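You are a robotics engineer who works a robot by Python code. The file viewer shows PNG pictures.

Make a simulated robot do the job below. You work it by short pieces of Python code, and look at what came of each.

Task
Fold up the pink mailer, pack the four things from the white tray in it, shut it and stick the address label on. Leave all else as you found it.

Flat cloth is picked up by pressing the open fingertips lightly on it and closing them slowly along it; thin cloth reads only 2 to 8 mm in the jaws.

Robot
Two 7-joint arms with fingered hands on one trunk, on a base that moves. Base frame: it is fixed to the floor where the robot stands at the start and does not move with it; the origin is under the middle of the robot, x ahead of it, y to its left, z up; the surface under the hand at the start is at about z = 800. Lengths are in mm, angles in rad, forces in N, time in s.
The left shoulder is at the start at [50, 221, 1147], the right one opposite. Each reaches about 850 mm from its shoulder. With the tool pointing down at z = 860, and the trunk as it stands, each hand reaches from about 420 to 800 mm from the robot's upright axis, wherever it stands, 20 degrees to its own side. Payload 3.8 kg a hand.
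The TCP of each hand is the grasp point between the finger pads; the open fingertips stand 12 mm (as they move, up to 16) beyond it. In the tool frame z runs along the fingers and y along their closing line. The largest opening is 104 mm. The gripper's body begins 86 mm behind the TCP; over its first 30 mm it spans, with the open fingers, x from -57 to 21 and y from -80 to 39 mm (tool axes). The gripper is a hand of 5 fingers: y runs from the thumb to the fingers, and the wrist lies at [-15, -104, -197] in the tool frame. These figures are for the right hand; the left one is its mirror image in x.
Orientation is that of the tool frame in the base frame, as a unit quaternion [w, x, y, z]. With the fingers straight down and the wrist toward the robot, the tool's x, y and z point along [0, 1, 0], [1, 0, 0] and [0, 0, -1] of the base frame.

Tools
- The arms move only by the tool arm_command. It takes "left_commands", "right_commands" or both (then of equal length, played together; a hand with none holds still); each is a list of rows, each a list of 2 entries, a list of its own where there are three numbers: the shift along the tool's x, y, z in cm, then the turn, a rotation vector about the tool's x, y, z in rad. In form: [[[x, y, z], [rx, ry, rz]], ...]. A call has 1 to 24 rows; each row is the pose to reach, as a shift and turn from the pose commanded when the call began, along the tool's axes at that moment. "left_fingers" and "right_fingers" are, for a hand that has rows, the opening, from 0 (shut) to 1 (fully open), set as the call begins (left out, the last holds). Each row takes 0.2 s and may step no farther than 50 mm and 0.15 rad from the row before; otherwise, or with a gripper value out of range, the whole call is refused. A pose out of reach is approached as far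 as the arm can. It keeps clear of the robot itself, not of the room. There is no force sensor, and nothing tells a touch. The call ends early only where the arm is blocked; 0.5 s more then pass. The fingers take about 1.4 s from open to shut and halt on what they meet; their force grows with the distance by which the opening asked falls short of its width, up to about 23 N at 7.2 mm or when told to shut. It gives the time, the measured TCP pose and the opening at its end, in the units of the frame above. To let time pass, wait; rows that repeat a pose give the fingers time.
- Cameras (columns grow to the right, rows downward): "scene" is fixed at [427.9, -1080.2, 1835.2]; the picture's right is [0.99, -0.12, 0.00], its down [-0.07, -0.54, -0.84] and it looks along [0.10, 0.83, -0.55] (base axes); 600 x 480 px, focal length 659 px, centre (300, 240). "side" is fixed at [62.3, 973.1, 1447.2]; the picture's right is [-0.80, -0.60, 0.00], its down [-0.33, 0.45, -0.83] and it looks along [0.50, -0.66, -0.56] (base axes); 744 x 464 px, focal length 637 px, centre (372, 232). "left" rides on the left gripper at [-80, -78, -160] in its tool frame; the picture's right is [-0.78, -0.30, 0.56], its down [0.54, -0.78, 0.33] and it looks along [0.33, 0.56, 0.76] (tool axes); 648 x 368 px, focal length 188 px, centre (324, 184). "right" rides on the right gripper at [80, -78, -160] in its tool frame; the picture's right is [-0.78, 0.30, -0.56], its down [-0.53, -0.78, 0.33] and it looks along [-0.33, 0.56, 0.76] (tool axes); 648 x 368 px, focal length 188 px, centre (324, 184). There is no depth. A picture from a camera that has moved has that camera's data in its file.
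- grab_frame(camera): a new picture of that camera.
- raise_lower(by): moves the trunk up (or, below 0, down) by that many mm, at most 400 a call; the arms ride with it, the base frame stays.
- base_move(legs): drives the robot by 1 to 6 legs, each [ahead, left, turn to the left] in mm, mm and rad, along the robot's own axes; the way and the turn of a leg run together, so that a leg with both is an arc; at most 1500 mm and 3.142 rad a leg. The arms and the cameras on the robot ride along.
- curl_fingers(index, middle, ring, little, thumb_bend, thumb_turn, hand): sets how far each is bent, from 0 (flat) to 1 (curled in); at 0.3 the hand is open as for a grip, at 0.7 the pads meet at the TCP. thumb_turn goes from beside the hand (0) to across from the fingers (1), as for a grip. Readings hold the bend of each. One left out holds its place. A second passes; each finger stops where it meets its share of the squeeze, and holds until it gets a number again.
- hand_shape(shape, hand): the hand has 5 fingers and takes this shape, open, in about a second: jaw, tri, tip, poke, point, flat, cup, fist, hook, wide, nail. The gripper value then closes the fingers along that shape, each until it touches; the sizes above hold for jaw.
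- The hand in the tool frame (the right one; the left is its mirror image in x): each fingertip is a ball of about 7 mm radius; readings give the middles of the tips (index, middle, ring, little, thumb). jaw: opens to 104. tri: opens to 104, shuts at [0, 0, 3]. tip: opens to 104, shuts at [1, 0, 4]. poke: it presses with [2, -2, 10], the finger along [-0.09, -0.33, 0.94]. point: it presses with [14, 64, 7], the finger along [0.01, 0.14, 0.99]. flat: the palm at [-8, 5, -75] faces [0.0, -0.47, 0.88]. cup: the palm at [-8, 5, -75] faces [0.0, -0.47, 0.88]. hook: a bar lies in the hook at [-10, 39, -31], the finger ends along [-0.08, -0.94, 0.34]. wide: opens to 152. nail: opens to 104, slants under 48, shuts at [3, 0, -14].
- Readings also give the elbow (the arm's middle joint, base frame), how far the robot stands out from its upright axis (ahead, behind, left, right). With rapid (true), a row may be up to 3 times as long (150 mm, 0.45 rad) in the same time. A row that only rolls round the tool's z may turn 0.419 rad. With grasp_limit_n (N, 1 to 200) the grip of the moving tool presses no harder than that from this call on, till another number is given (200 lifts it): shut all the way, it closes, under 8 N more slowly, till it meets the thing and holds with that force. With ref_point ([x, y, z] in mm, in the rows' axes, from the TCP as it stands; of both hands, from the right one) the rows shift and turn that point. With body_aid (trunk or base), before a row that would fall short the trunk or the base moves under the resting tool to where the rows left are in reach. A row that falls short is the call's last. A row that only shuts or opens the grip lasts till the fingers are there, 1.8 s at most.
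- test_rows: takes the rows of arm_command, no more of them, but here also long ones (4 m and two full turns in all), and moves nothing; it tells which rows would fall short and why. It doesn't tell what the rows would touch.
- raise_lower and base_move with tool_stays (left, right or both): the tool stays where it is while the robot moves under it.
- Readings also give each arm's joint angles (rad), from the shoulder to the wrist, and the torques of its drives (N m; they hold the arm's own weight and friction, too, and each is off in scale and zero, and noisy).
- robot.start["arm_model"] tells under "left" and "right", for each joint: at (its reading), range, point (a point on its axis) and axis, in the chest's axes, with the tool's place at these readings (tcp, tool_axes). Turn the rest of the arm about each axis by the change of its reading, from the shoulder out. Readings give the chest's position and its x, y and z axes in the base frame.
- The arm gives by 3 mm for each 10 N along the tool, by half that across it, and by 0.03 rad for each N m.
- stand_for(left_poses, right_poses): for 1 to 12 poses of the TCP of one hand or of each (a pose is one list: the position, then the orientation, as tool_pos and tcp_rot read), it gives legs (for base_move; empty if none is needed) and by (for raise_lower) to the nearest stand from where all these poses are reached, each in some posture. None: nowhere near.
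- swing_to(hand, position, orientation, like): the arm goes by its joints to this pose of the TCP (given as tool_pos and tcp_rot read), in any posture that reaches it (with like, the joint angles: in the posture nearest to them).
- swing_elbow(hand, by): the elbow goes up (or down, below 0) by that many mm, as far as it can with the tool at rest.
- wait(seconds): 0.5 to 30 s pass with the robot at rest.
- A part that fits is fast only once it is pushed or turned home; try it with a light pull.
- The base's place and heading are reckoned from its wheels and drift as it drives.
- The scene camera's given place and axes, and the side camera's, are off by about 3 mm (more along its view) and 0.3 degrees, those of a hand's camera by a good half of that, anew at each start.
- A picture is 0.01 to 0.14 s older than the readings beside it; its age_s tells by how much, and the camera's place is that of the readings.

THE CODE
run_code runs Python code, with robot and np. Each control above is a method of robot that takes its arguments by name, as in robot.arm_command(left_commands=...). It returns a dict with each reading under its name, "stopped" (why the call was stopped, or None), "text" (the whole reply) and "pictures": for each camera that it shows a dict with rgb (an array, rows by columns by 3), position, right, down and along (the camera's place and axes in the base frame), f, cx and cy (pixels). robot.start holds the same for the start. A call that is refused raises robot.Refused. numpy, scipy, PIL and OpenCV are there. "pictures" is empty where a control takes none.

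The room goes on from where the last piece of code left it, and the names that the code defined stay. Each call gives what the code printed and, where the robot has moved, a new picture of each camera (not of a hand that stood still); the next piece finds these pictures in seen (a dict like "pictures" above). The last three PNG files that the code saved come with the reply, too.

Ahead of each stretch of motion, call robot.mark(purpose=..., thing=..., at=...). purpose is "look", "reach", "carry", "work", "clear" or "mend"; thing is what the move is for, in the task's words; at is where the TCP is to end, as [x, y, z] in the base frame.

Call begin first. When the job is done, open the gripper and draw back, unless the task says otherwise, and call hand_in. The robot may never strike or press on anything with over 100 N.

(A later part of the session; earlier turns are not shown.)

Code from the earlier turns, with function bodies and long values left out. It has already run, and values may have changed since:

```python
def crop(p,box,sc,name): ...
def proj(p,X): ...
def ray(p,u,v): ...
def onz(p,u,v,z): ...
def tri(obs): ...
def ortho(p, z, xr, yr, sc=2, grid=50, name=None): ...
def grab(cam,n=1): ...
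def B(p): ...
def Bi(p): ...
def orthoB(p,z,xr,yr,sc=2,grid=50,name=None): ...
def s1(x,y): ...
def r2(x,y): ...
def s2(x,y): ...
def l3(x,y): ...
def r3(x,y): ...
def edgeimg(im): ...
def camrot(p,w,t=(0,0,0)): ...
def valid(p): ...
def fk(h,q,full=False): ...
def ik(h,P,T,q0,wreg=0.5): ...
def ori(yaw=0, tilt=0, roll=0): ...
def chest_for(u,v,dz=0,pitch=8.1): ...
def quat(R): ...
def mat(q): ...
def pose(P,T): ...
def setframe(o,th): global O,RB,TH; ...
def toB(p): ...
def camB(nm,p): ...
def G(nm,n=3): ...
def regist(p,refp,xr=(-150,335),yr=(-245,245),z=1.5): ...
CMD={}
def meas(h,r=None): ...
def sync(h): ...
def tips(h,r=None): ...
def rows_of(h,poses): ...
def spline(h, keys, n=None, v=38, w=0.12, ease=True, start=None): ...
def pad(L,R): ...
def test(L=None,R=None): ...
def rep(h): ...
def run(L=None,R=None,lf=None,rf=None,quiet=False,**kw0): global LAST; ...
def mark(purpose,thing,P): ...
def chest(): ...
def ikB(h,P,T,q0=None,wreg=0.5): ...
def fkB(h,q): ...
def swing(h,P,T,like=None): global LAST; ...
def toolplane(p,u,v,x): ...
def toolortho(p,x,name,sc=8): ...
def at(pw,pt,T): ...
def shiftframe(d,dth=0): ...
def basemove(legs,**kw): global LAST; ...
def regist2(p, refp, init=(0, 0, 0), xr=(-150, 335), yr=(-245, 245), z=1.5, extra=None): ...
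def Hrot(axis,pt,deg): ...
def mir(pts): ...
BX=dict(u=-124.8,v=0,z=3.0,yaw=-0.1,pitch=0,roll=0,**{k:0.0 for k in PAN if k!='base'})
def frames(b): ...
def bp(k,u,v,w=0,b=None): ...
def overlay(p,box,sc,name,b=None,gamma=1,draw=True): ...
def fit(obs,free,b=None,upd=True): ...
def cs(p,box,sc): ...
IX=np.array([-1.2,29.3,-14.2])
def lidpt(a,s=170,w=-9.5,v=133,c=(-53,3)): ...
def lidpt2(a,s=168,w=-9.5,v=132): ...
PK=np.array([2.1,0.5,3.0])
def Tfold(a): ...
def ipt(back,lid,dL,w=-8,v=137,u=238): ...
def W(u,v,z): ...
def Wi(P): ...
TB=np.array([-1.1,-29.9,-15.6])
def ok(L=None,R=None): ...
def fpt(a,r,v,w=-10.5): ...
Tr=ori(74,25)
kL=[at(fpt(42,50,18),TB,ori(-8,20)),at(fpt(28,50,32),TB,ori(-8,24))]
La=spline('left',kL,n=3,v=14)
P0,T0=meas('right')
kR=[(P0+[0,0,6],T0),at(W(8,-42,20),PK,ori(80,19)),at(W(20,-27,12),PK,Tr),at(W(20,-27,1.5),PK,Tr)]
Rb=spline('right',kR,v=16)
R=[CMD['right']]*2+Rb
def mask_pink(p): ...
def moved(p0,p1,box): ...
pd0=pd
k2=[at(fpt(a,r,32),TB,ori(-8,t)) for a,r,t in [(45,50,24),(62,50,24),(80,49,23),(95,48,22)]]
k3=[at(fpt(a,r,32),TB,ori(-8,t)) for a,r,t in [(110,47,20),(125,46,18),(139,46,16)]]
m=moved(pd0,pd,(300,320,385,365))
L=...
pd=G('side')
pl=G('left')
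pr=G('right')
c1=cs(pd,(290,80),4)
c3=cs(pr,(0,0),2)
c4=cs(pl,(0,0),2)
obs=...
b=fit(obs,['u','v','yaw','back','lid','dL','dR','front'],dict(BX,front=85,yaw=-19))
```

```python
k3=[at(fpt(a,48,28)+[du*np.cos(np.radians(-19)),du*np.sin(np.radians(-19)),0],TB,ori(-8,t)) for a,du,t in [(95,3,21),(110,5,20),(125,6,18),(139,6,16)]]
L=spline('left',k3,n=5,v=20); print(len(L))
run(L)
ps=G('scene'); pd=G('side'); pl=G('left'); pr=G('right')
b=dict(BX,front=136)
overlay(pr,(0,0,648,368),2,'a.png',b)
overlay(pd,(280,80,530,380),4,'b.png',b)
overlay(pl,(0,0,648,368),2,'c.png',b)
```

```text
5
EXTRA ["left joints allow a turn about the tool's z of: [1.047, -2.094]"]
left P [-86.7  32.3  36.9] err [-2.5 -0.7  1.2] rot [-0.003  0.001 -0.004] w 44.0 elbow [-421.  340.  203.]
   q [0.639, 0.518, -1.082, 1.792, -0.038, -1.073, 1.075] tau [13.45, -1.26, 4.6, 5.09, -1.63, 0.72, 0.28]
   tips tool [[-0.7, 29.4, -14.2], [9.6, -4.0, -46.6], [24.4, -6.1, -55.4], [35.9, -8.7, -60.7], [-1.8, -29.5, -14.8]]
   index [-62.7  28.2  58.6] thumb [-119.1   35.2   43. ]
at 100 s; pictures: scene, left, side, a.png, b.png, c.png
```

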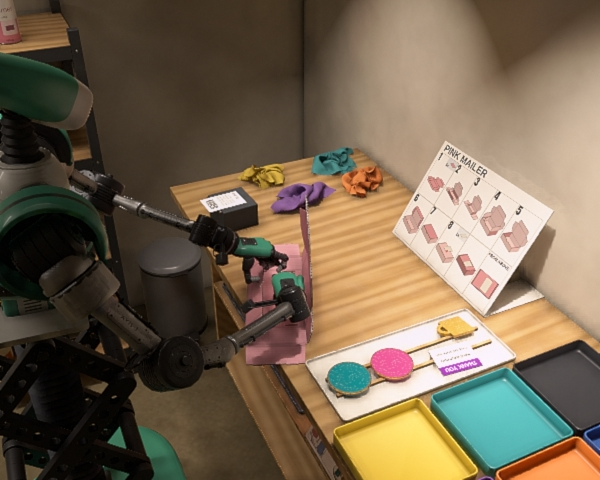

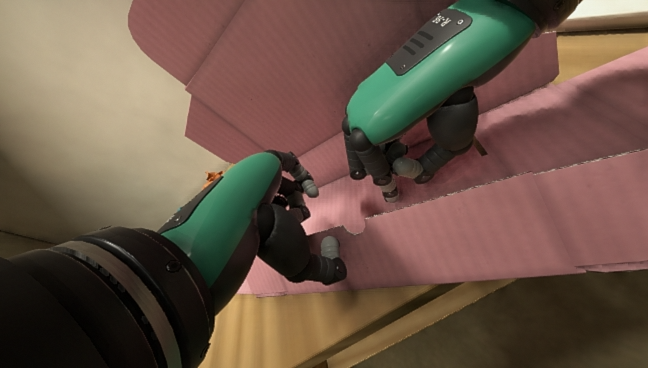

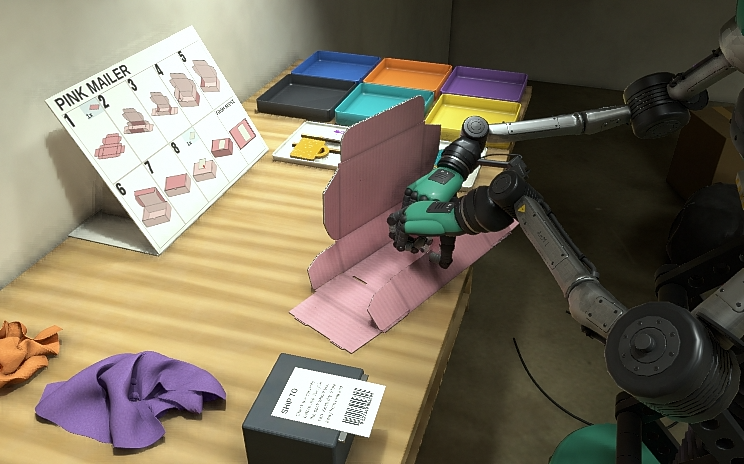

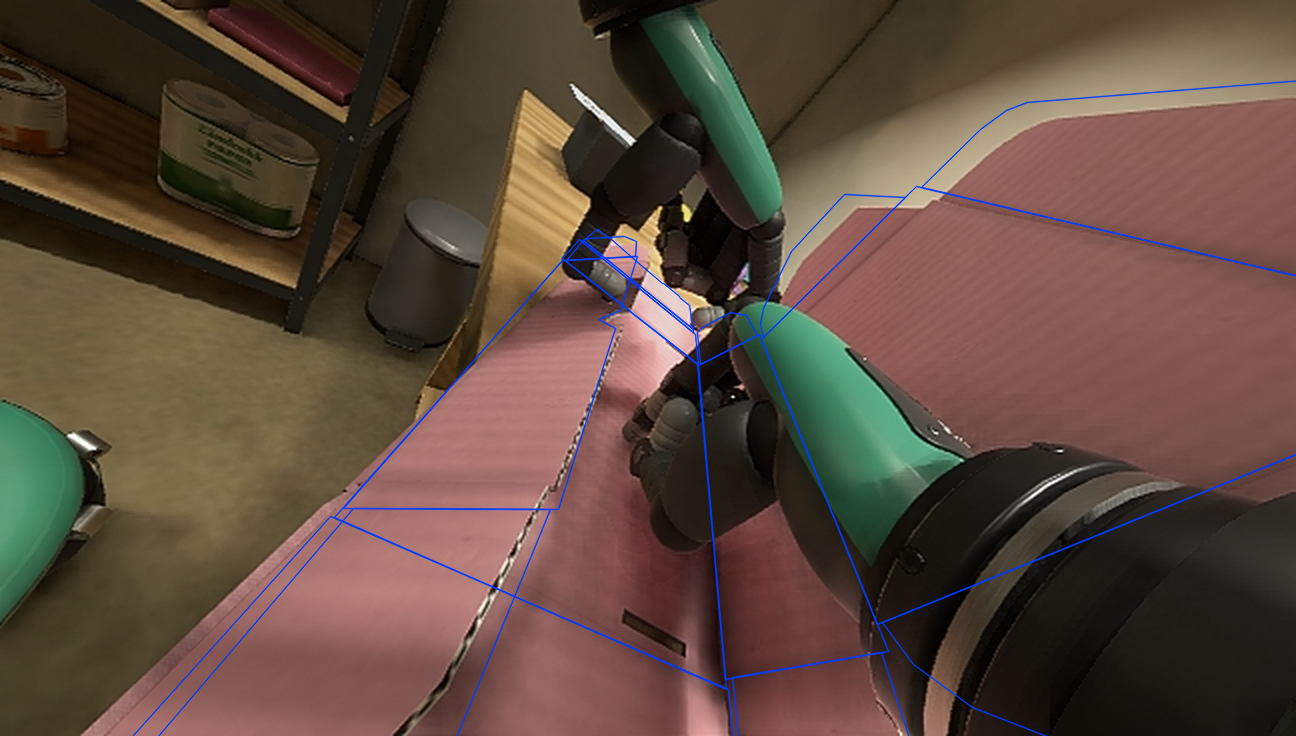

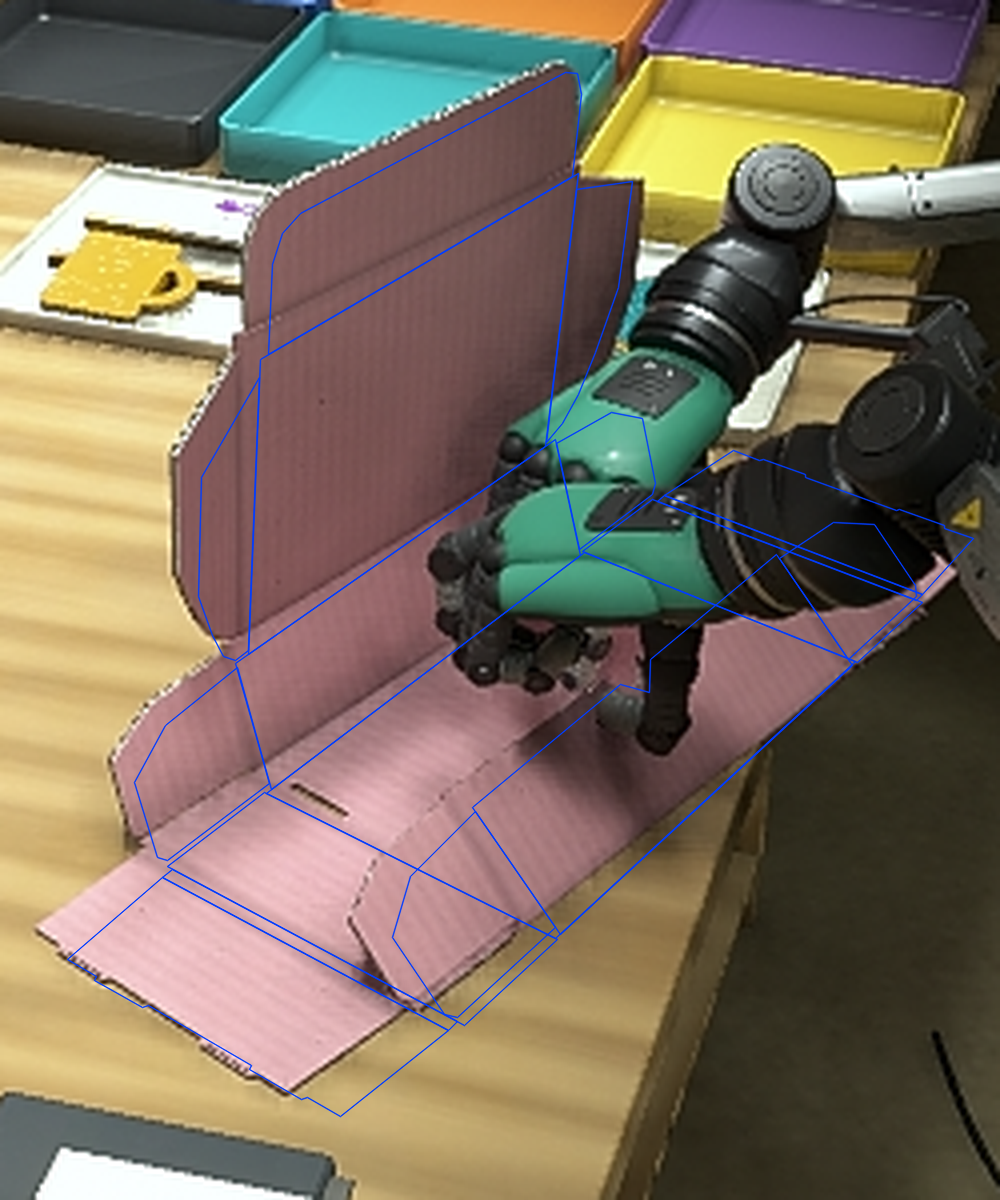

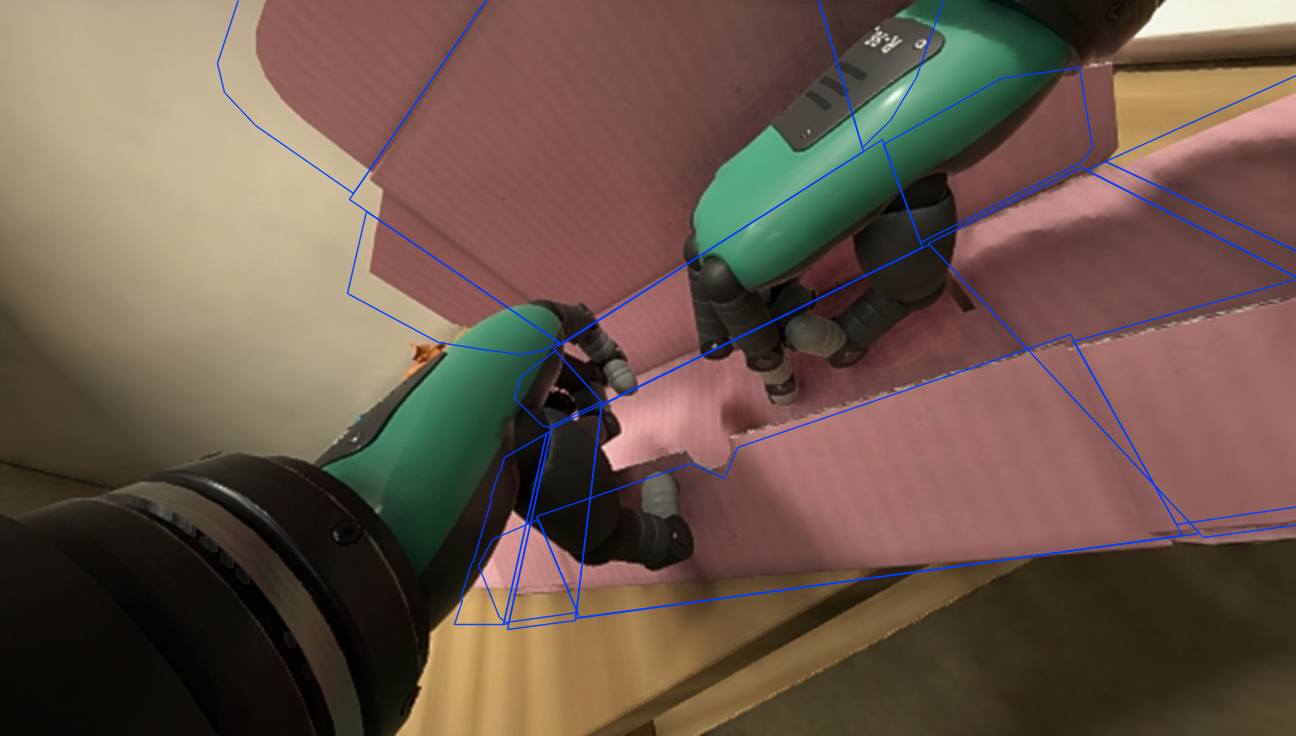

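```python
c1=cs(pd,(280,80),4); c3=cs(pr,(0,0),2); c4=cs(pl,(0,0),2)
obs=[c1(35,930,'iL',66,240),c1(288,1094,'iL',-66,240),c1(172,455,'dL',247,155),c1(641,180,'dR',247,-155),c1(110,762,'eBL',113,180),c1(349,918,'eFL',-113,180),c1(377,858,'eFL',-126,157),
 c3(855,209,'dL',247,155),c3(935,201,'lid',270,105),c3(555,490,'front',-131,-113),
 c4(370,272,'dL',247,155),c4(1112,65,'eBR',113,-180),c4(1075,343,'front',-131,-113),c4(730,436,'front',-131,-11),c4(685,452,'front',-131,11)]
b=fit(obs,['u','v','yaw','back','lid','dL','dR','front'],dict(BX,front=135,yaw=-22))
overlay(pd,(280,80,530,380),4,'a.png'); overlay(pl,(0,0,648,368),2,'c.png')
print('R tip',np.round(Wi(tips('right')[0]),1),'L thumb',np.round(Wi(tips('left')[4]),1),'L index',np.round(Wi(tips('left')[0]),1)); rep('right')
overlay(ps,(200,180,400,400),5,'b.png')
```

```text
{'u': -86.0, 'v': -4.3, 'yaw': -22.7, 'back': 72.1, 'lid': 22.5, 'dL': 15.6, 'dR': -5.6, 'front': 132.7} res [0.2, -0.6, -0.7, -0.2, 1.1, 0.6, 0.2, -0.6, 0.2, -1.4, 1.0, 0.1, 0.0, 0.0, 2.4, 0.8, -1.4, 0.8, -1.5, 0.5, -1.4, 0.0, -0.9, -3.2, -1.5, -0.5, -0.1, 1.8, -0.3, 0.3]
R tip [  9.2 -27.3   7.5] L thumb [-45.8  23.7  43. ] L index [ 8.9 39.  58.6]
right P [-87.  -36.8  10.7] err [ 1.1 -2.4  6.7] rot [ 0.003 -0.007 -0.005] w 0.0 elbow [-426. -335.  197.]
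   q [0.581, 0.452, -0.688, 1.286, 1.669, -0.89, -1.278] tau [9.92, 1.79, 2.32, 4.0, 0.17, -0.3, 0.19]
   tips tool [[2.1, 1.6, 4.3], [-9.2, -3.7, -47.3], [-25.1, -7.5, -56.3], [-37.6, -8.5, -60.9], [5.3, -3.1, -40.7]]
   index [-88.1 -33.1   7.5] thumb [-97.9 -54.7  46.1]
at 100 s; pictures: a.png, c.png, b.png
```

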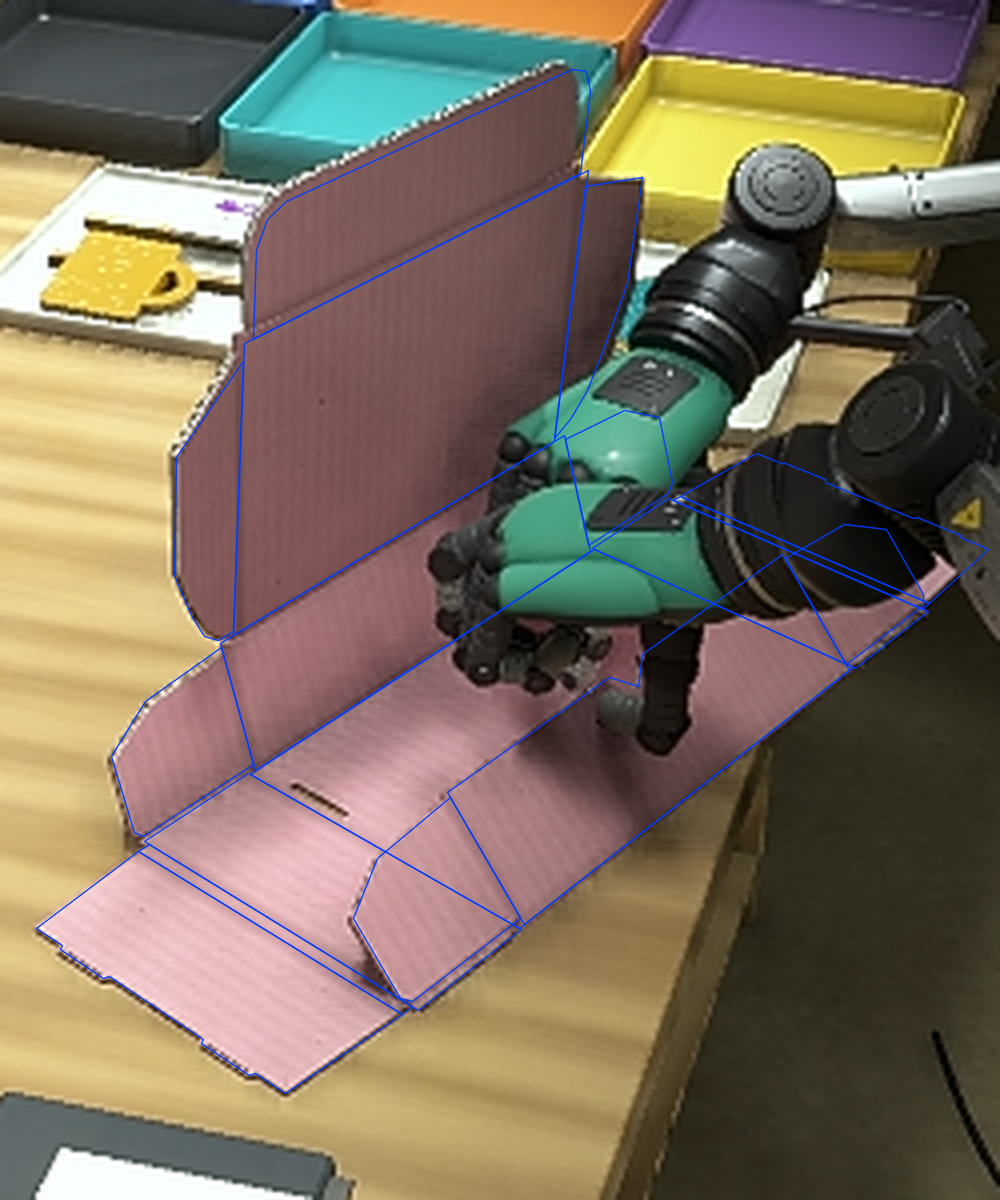

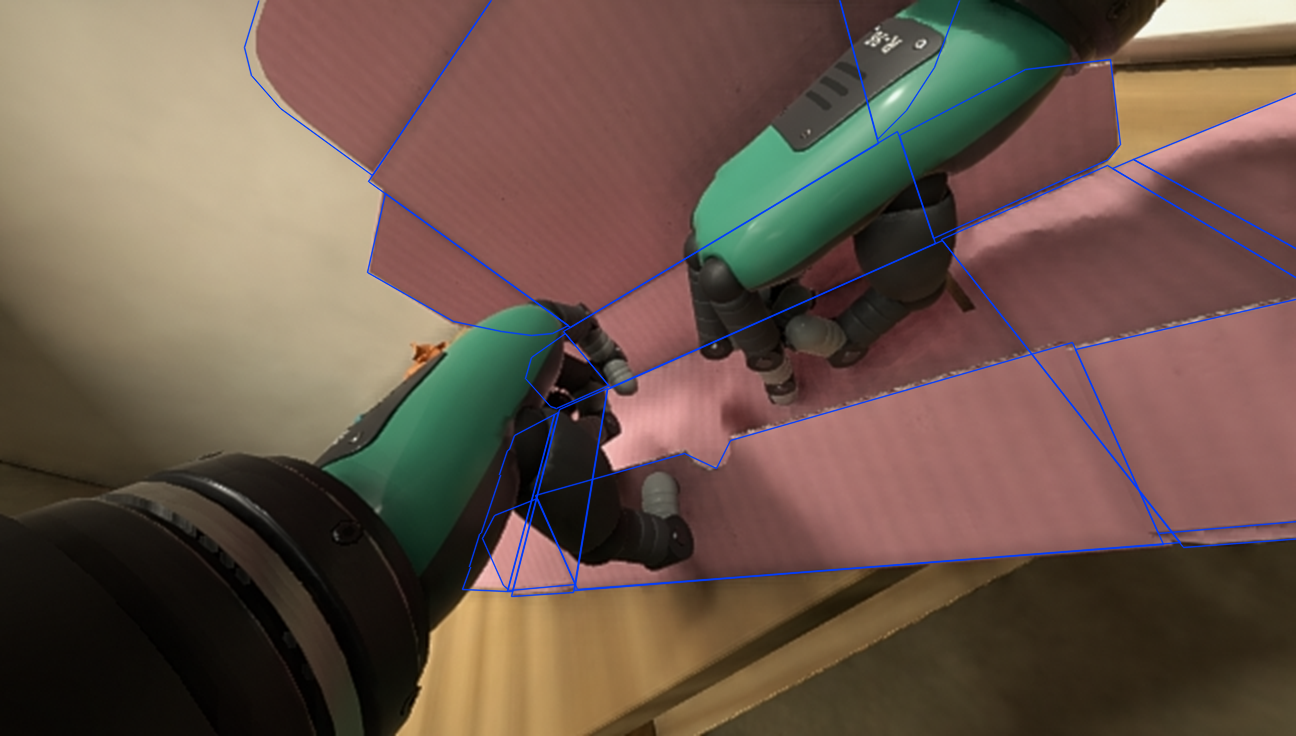

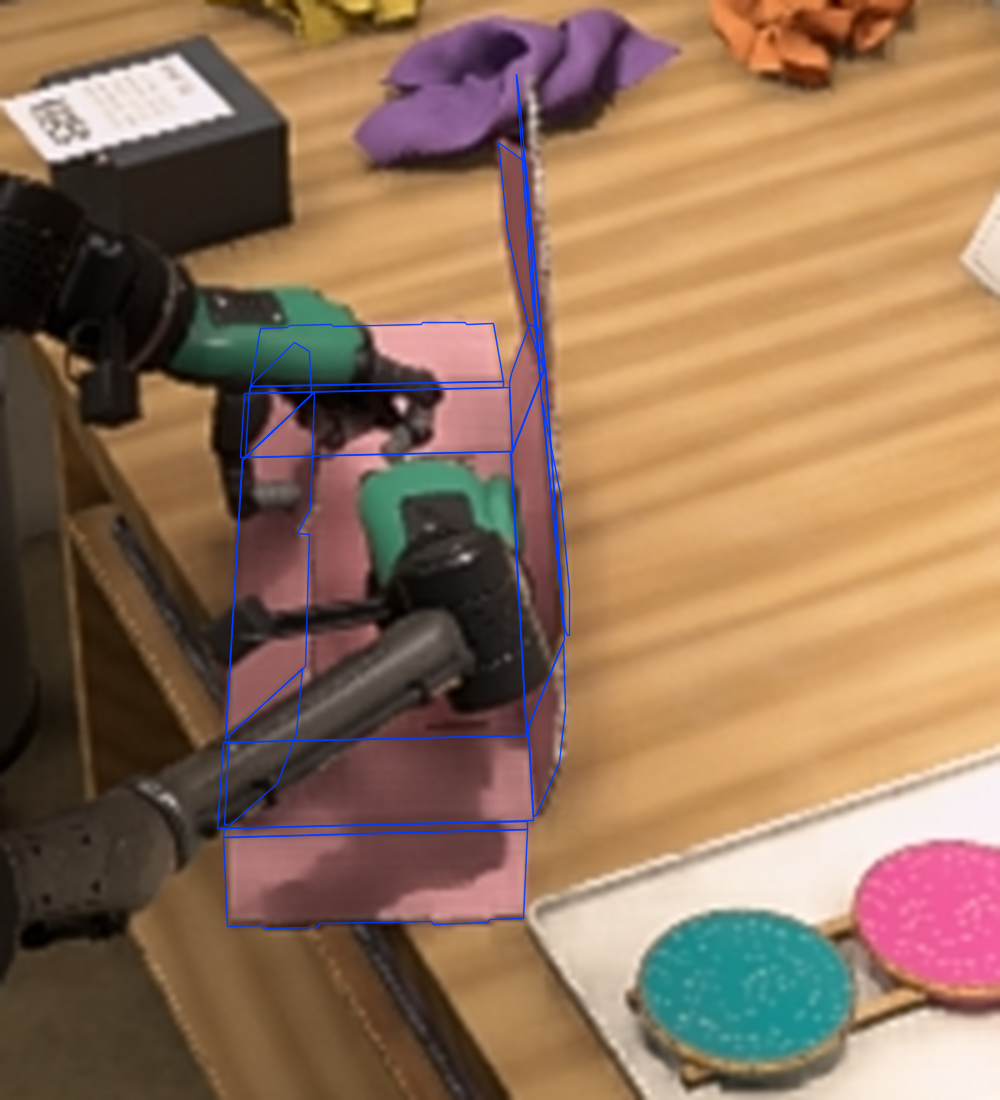

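```python
Y=BX['yaw']
def orb(yaw,tilt,roll=0): return ori(BX['yaw']+yaw,tilt,roll)
k=[at(fpt(146,47,24),TB,ori(-8,16))]
L=spline('left',k,n=2,ease=False)
mark('work','pink mailer: set the front wall crease',k[-1][0])
run(L+[L[-1]]*6)
pl=G('left'); pd=G('side')
overlay(pl,(0,0,648,368),2,'a.png',dict(BX,front=140))
def ept(nm,e,s,l,wa,w=-10):
    # centre of a fingertip on the outer face of an ear; wa = angle of its wall
    b=dict(BX); b[nm]=e; b['front' if nm[1]=='F' else 'back']=wa
    return bp(nm,(-1 if nm[1]=='F' else 1)*(72+s),(1 if nm[2]=='L' else -1)*(113+l),w,b)
k=[at(fpt(125,48,26),TB,ori(-8,19)),at(fpt(100,48,36),TB,ori(-10,23)),at(fpt(72,48,62,-12),TB,ori(-16,27)),at(fpt(66,46,115,-14),TB,orb(-2,30)),at(ept('eFL',0,41,42,68,-15),TB,orb(-8,30))]
L=spline('left',k,v=24); print(len(L))
if ok(L):
    mark('reach','pink mailer: front left ear',k[-1][0])
    run(L)
    ps=G('scene'); pd=G('side'); pl=G('left'); pr=G('right')
    b=dict(BX,front=75)
    overlay(pd,(280,80,530,380),4,'b.png',b)
    overlay(pl,(0,0,648,368),2,'c.png',b)
```

```text
EXTRA ["left joints allow a turn about the tool's z of: [1.047, -2.094]"]
left P [-81.8  29.7  34.2] err [-2.1  0.4  3. ] rot [-0.003  0.001 -0.004] w 44.0 elbow [-423.  337.  204.]
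   q [0.646, 0.503, -1.08, 1.765, -0.037, -1.065, 1.07] tau [11.28, -0.86, 3.37, 4.54, -0.84, 0.69, 0.28]
   tips tool [[-0.7, 29.4, -14.2], [9.6, -4.0, -46.6], [24.4, -6.1, -55.4], [35.9, -8.7, -60.7], [-1.3, -29.5, -14.6]]
   index [-57.8  25.6  55.9] thumb [-114.    33.1   40.1]
9
EXTRA ["left joints allow a turn about the tool's z of: [5.061, -3.142]"]
left P [-89.6 162.5  36.2] err [ 0.4  1.  -0.6] rot [ 0.003  0.002 -0.001] w 43.7 elbow [-489.  460.  279.]
   q [0.55, 1.042, -1.059, 1.813, -0.178, -0.195, 1.21] tau [10.87, 4.11, 5.25, 4.38, -0.57, 0.26, 0.19]
   tips tool [[-0.7, 29.4, -14.2], [9.6, -4.0, -46.6], [24.4, -6.1, -55.4], [35.9, -8.7, -60.7], [-1.3, -29.5, -14.6]]
   index [-74.1 152.4  63.1] thumb [-118.5  178.2   34.2]
at 105 s; pictures: scene, left, side, a.png, b.png, c.png
```

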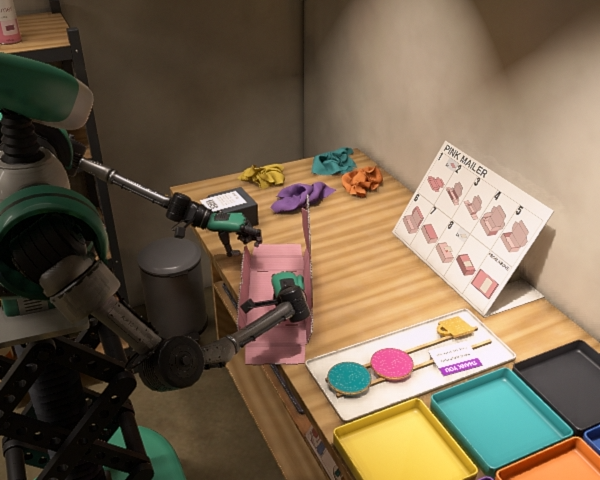

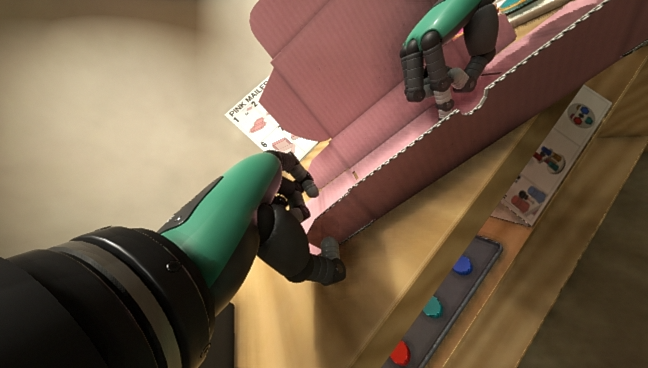

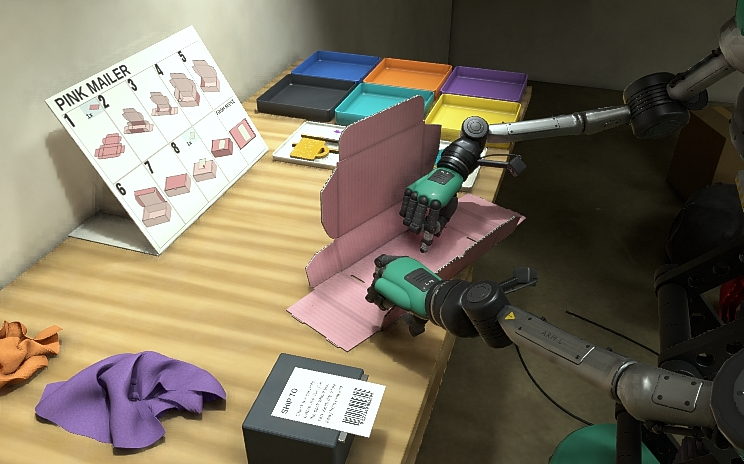

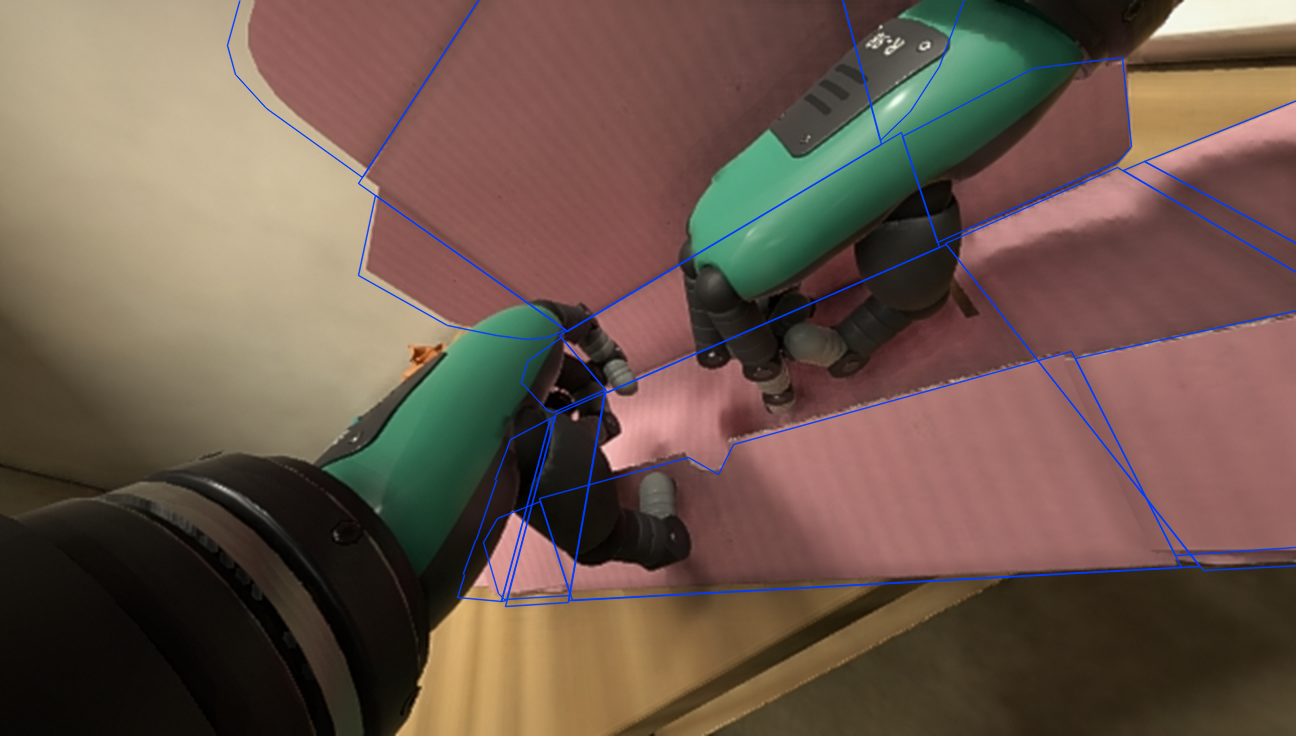

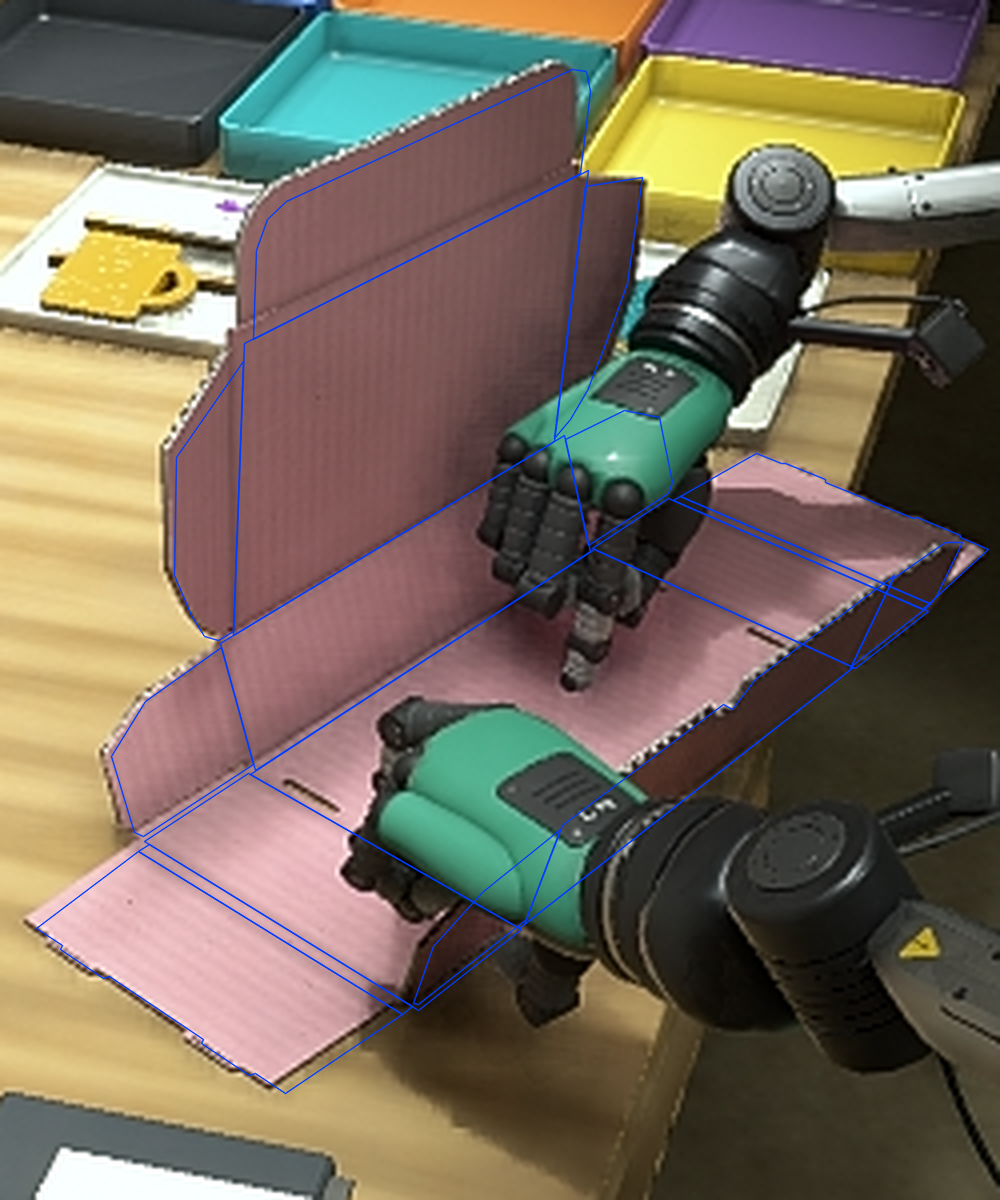

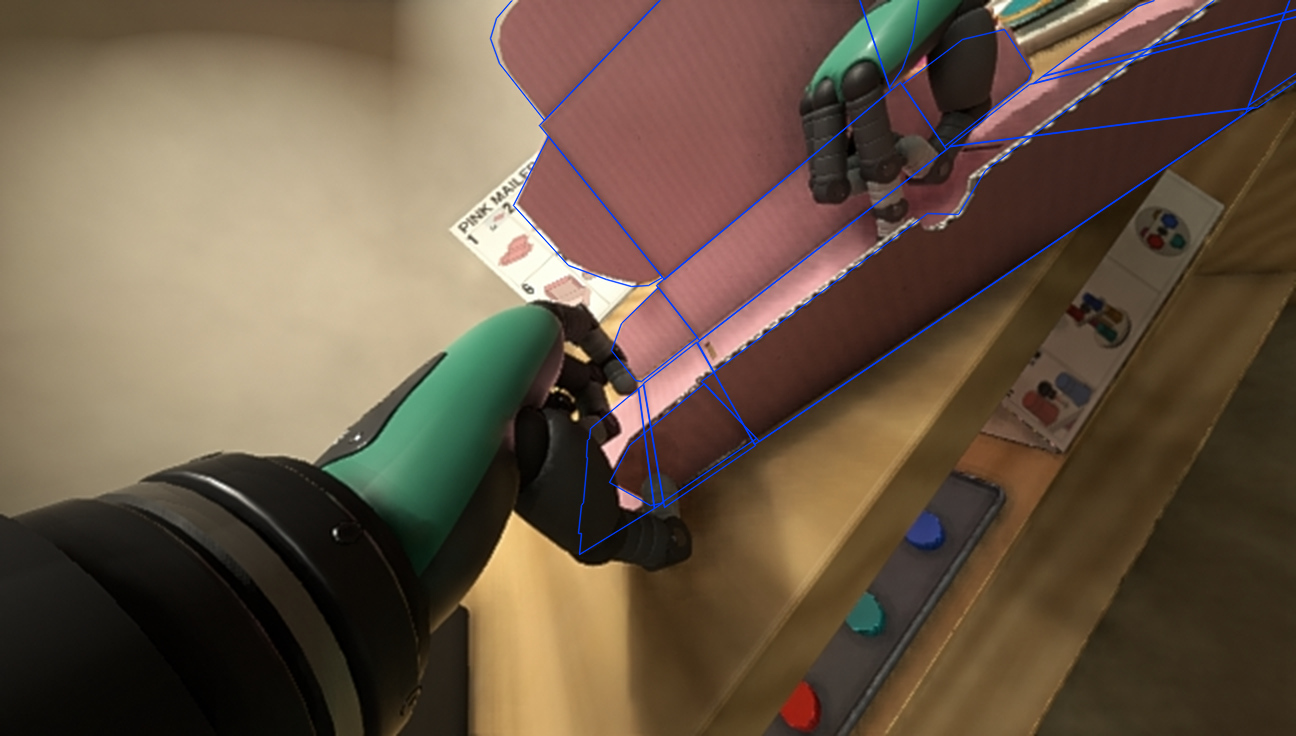

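```python
c1=cs(pd,(280,80),4); c4=cs(pl,(0,0),2)
obs=[c1(23,920,'iL',66,240),c1(273,1086,'iL',-66,240),c1(164,448,'dL',247,155),c1(643,180,'dR',247,-155),c1(102,750,'eBL',113,180),c1(757,455,'iR',66,-240),c1(987,550,'iR',-66,-240),c1(960,543,'eFR',-113,-180),
 c4(518,203,'dL',247,155),c4(970,180,'front',-131,-11),c4(912,220,'front',-131,11),c4(700,378,'front',-131,113),c4(630,440,'eFL',-126,157)]
b=fit(obs,['u','v','yaw','back','lid','dL','dR','front'],dict(BX,front=75))
k=[at(ept('eFL',e,s,43,wa),TB,orb(y,t)) for e,s,wa,y,t in [(0,43,76,-8,30),(25,43,84,-16,28),(50,42,82,-28,26),(75,42,77,-40,25),(100,41,73,-52,24),(122,41,70,-60,24),(143,41,68,-66,24)]]
L=spline('left',k,v=17); print(len(L))
q=None
for P,T in L: q=ikB('left',P,T,q)[0]; print(np.round(q,2),np.round(Wi(P+T@TB)),np.round(Wi(P+T@IX)))
print(ok(L))
```

```text
{'u': -82.1, 'v': -4.9, 'yaw': -23.5, 'back': 70.4, 'lid': 21.3, 'dL': 22.0, 'dR': 5.7, 'front': 74.4} res [0.0, -0.1, -1.6, 0.1, 0.1, -0.2, 0.1, -0.2, -0.9, -0.2, -0.5, -0.5, -0.6, 0.1, -0.5, 0.1, -0.6, -0.0, 0.8, -2.5, 1.3, -1.4, -2.5, 0.6, -2.5, 0.1]
12
[ 0.6   1.03 -1.09  1.79 -0.15 -0.19  1.2 ] [-100.  155.   39.] [-49. 148.  68.]
[ 0.77  1.02 -1.25  1.73 -0.06 -0.14  1.17] [-84. 157.  44.] [-33. 148.  72.]
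[ 1.02  0.99 -1.5   1.64  0.   -0.04  1.19] [-68. 156.  47.] [-17. 142.  73.]
[ 1.19  0.95 -1.69  1.56 -0.01  0.09  1.25] [-59. 153.  47.] [ -9. 133.  73.]
[ 1.29  0.89 -1.81  1.48 -0.05  0.22  1.31] [-51. 148.  48.] [ -4. 122.  73.]
[ 1.35  0.84 -1.86  1.41 -0.08  0.34  1.34] [-46. 140.  51.] [ -2. 109.  75.]
[ 1.38  0.79 -1.9   1.34 -0.12  0.46  1.35] [-43. 132.  53.] [-2. 96. 77.]
[ 1.4   0.74 -1.92  1.28 -0.15  0.57  1.34] [-42. 122.  54.] [-5. 82. 78.]
[ 1.41  0.69 -1.93  1.23 -0.17  0.68  1.33] [-43. 111.  55.] [-11.  67.  78.]
[ 1.42  0.65 -1.94  1.2  -0.19  0.77  1.31] [-47.  98.  56.] [-20.  51.  79.]
[ 1.42  0.64 -1.94  1.19 -0.2   0.81  1.29] [-53.  89.  55.] [-29.  40.  78.]
[ 1.42  0.63 -1.95  1.19 -0.21  0.84  1.28] [-56.  85.  54.] [-34.  35.  77.]
True
at 105 s; pictures: scene, side
```

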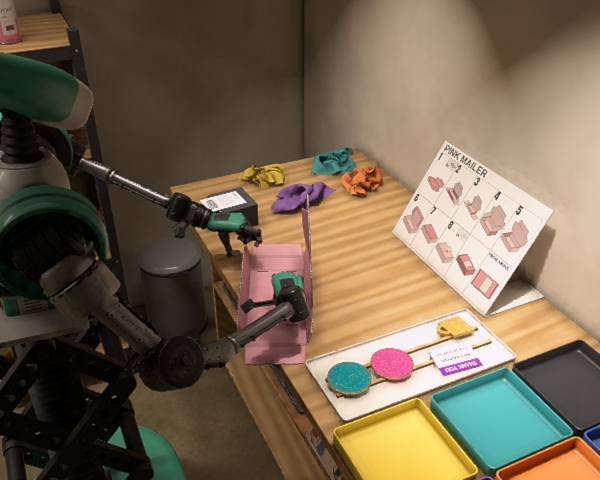

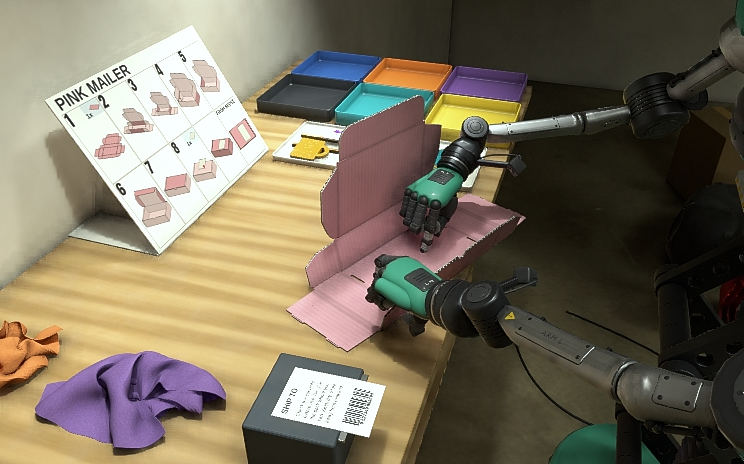

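```python
mark('work','pink mailer: fold the front left ear in',k[-1][0])
run(L)
ps=G('scene'); pd=G('side'); pl=G('left'); pr=G('right')
b=dict(BX,front=70,eFL=138)
overlay(pr,(0,0,648,368),2,'a.png',b)
overlay(ps,(200,180,400,400),5,'b.png',b)
overlay(pl,(0,0,648,368),2,'c.png',b)
```

```text
EXTRA ["left joints allow a turn about the tool's z of: [4.712, -4.189]"]
left P [-99.7  61.1  51.9] err [-1.5 -0.3  0.3] rot [-0.    -0.004 -0.003] w 43.8 elbow [-332.  370.  362.]
   q [1.445, 0.63, -1.988, 1.204, -0.169, 0.831, 1.255] tau [16.94, -0.05, 4.59, -0.14, 0.77, 0.43, 0.19]
   tips tool [[-0.7, 29.4, -14.2], [9.6, -4.0, -46.6], [24.4, -6.1, -55.4], [35.9, -8.7, -60.7], [-1.3, -29.5, -14.6]]
   index [-100.4   40.    76.8] thumb [-101.2   94.    53.2]
at 107 s; pictures: scene, left, side, a.png, b.png, c.png
```

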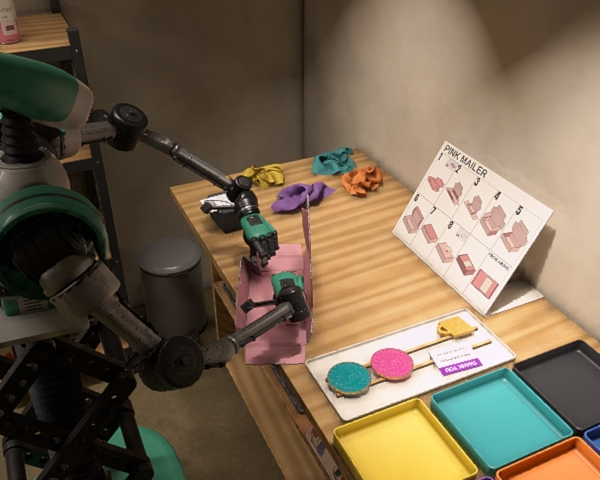

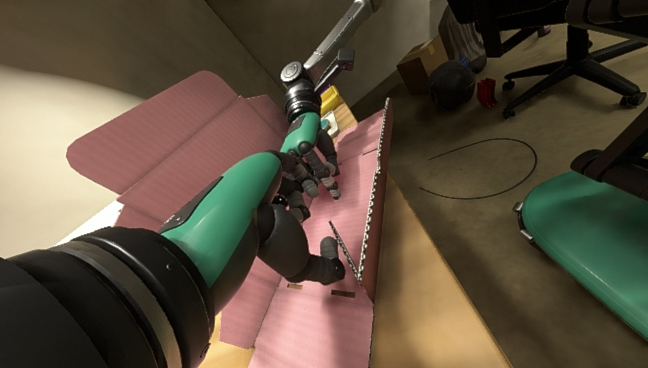

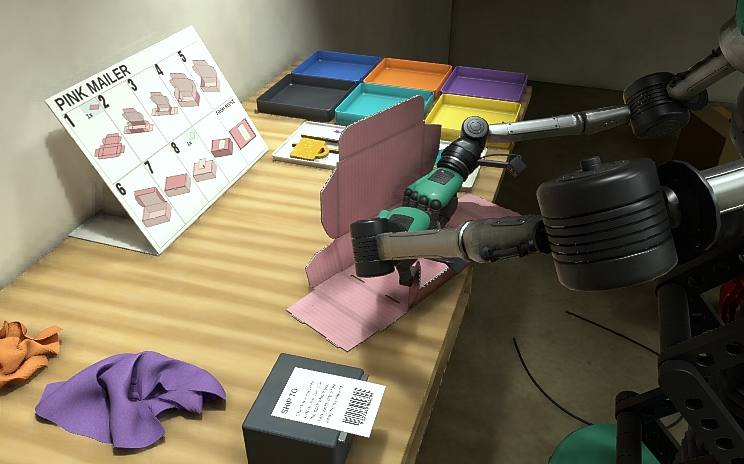

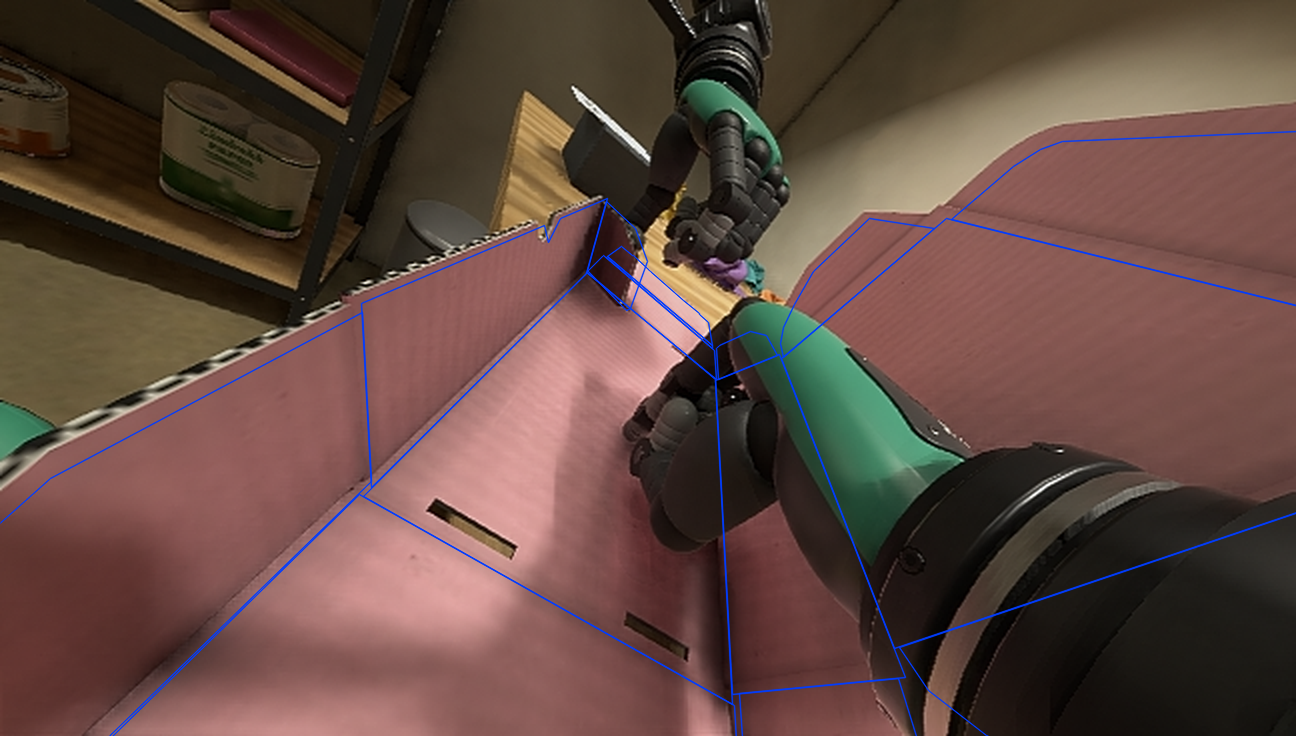

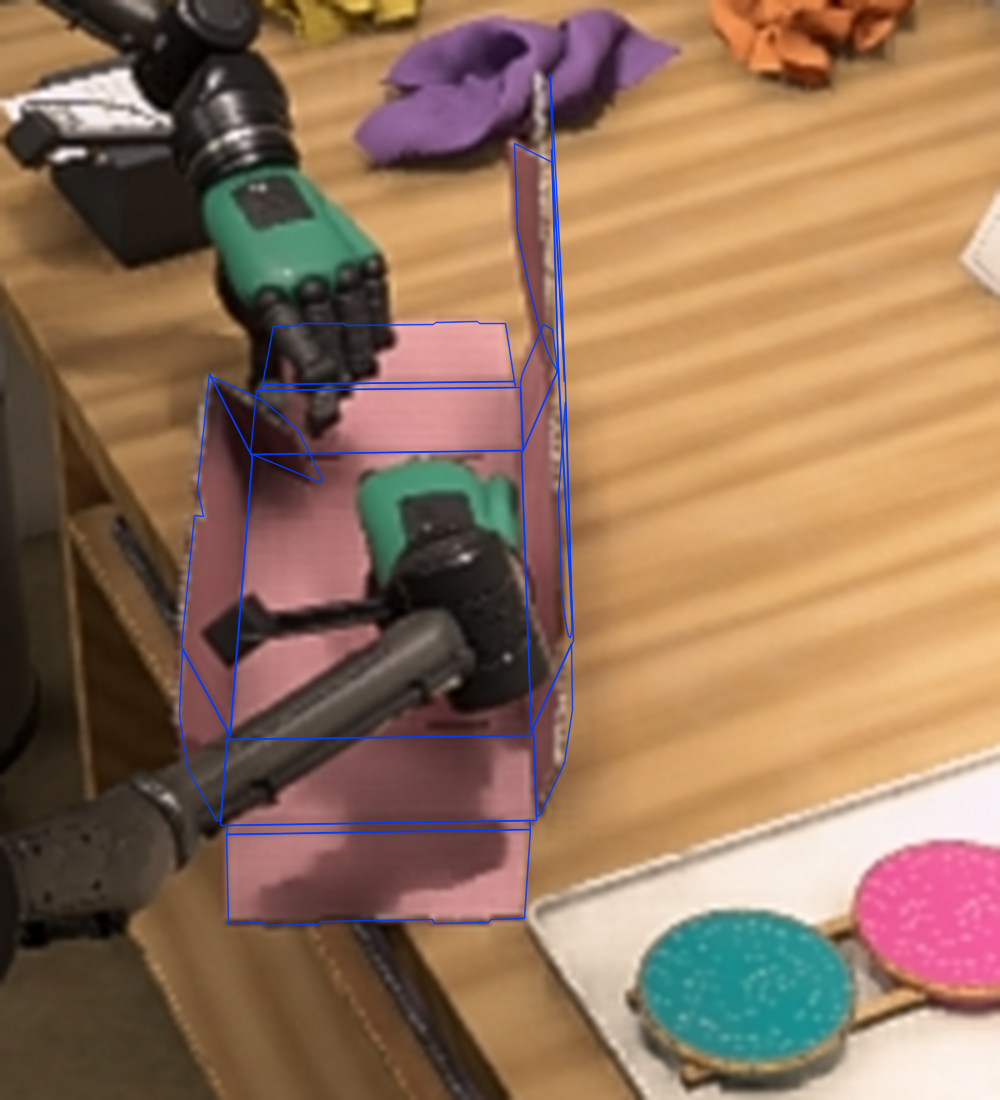

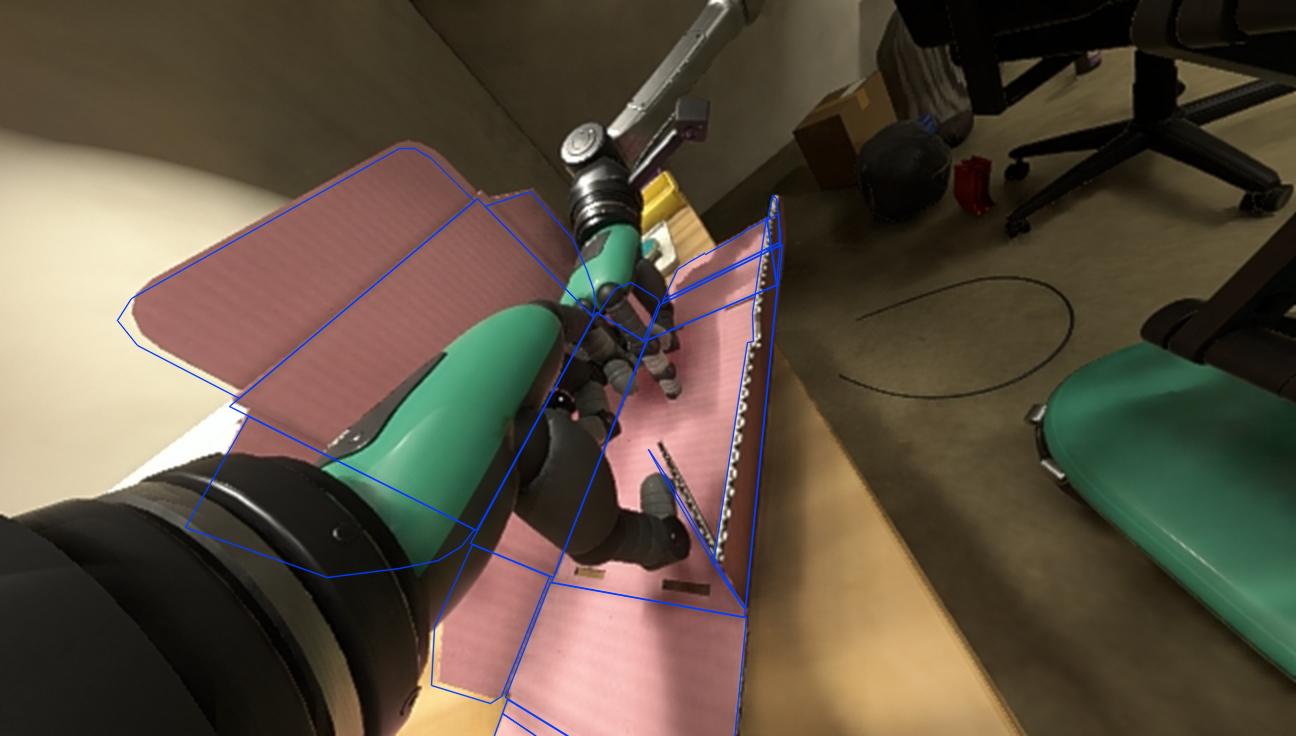

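```python
PKL=np.array([-2.1,0.5,3.])
k=[at(ept('eFL',e,41,43,wa,w),TB,orb(y,t)) for e,wa,w,y,t in [(115,70,-10,-58,24),(85,73,-11,-50,24),(62,74,-13,-45,24)]]
k+=[at(W(-25,172,78),TB,orb(-45,24)),at(W(82,192,88),PKL,orb(-45,24,-10))]
L=spline('left',k,v=28); print(len(L))
if ok(L):
    mark('reach','pink mailer: back left ear',k[-1][0])
    run(L)
    LAST=robot.hand_shape(shape='poke',hand='left')
    rep('left')
    ps=G('scene'); pd=G('side'); pl=G('left'); pr=G('right')
    b=dict(BX,front=73,eFL=76)
    overlay(pr,(0,0,648,368),2,'a.png',b)
    overlay(ps,(200,180,400,400),5,'b.png',b)
    overlay(pl,(0,0,648,368),2,'c.png',b)
```

```text
10
left hand would fall short: row 9, 10 (row 9: the arm is stretched; short by 21.0 mm and 0.035 rad; the last pose is in reach with the trunk moved by -200.0 mm; with body_aid the robot looks for a place from which the rows are in reach)
left fingertips at the last pose, as now bent (base frame): [[640.0, 402.0, 914.0], [622.0, 444.0, 929.0], [631.0, 459.0, 932.0], [638.0, 470.0, 935.0], [602.0, 442.0, 892.0]]
at 107 s; pictures: scene, side
```

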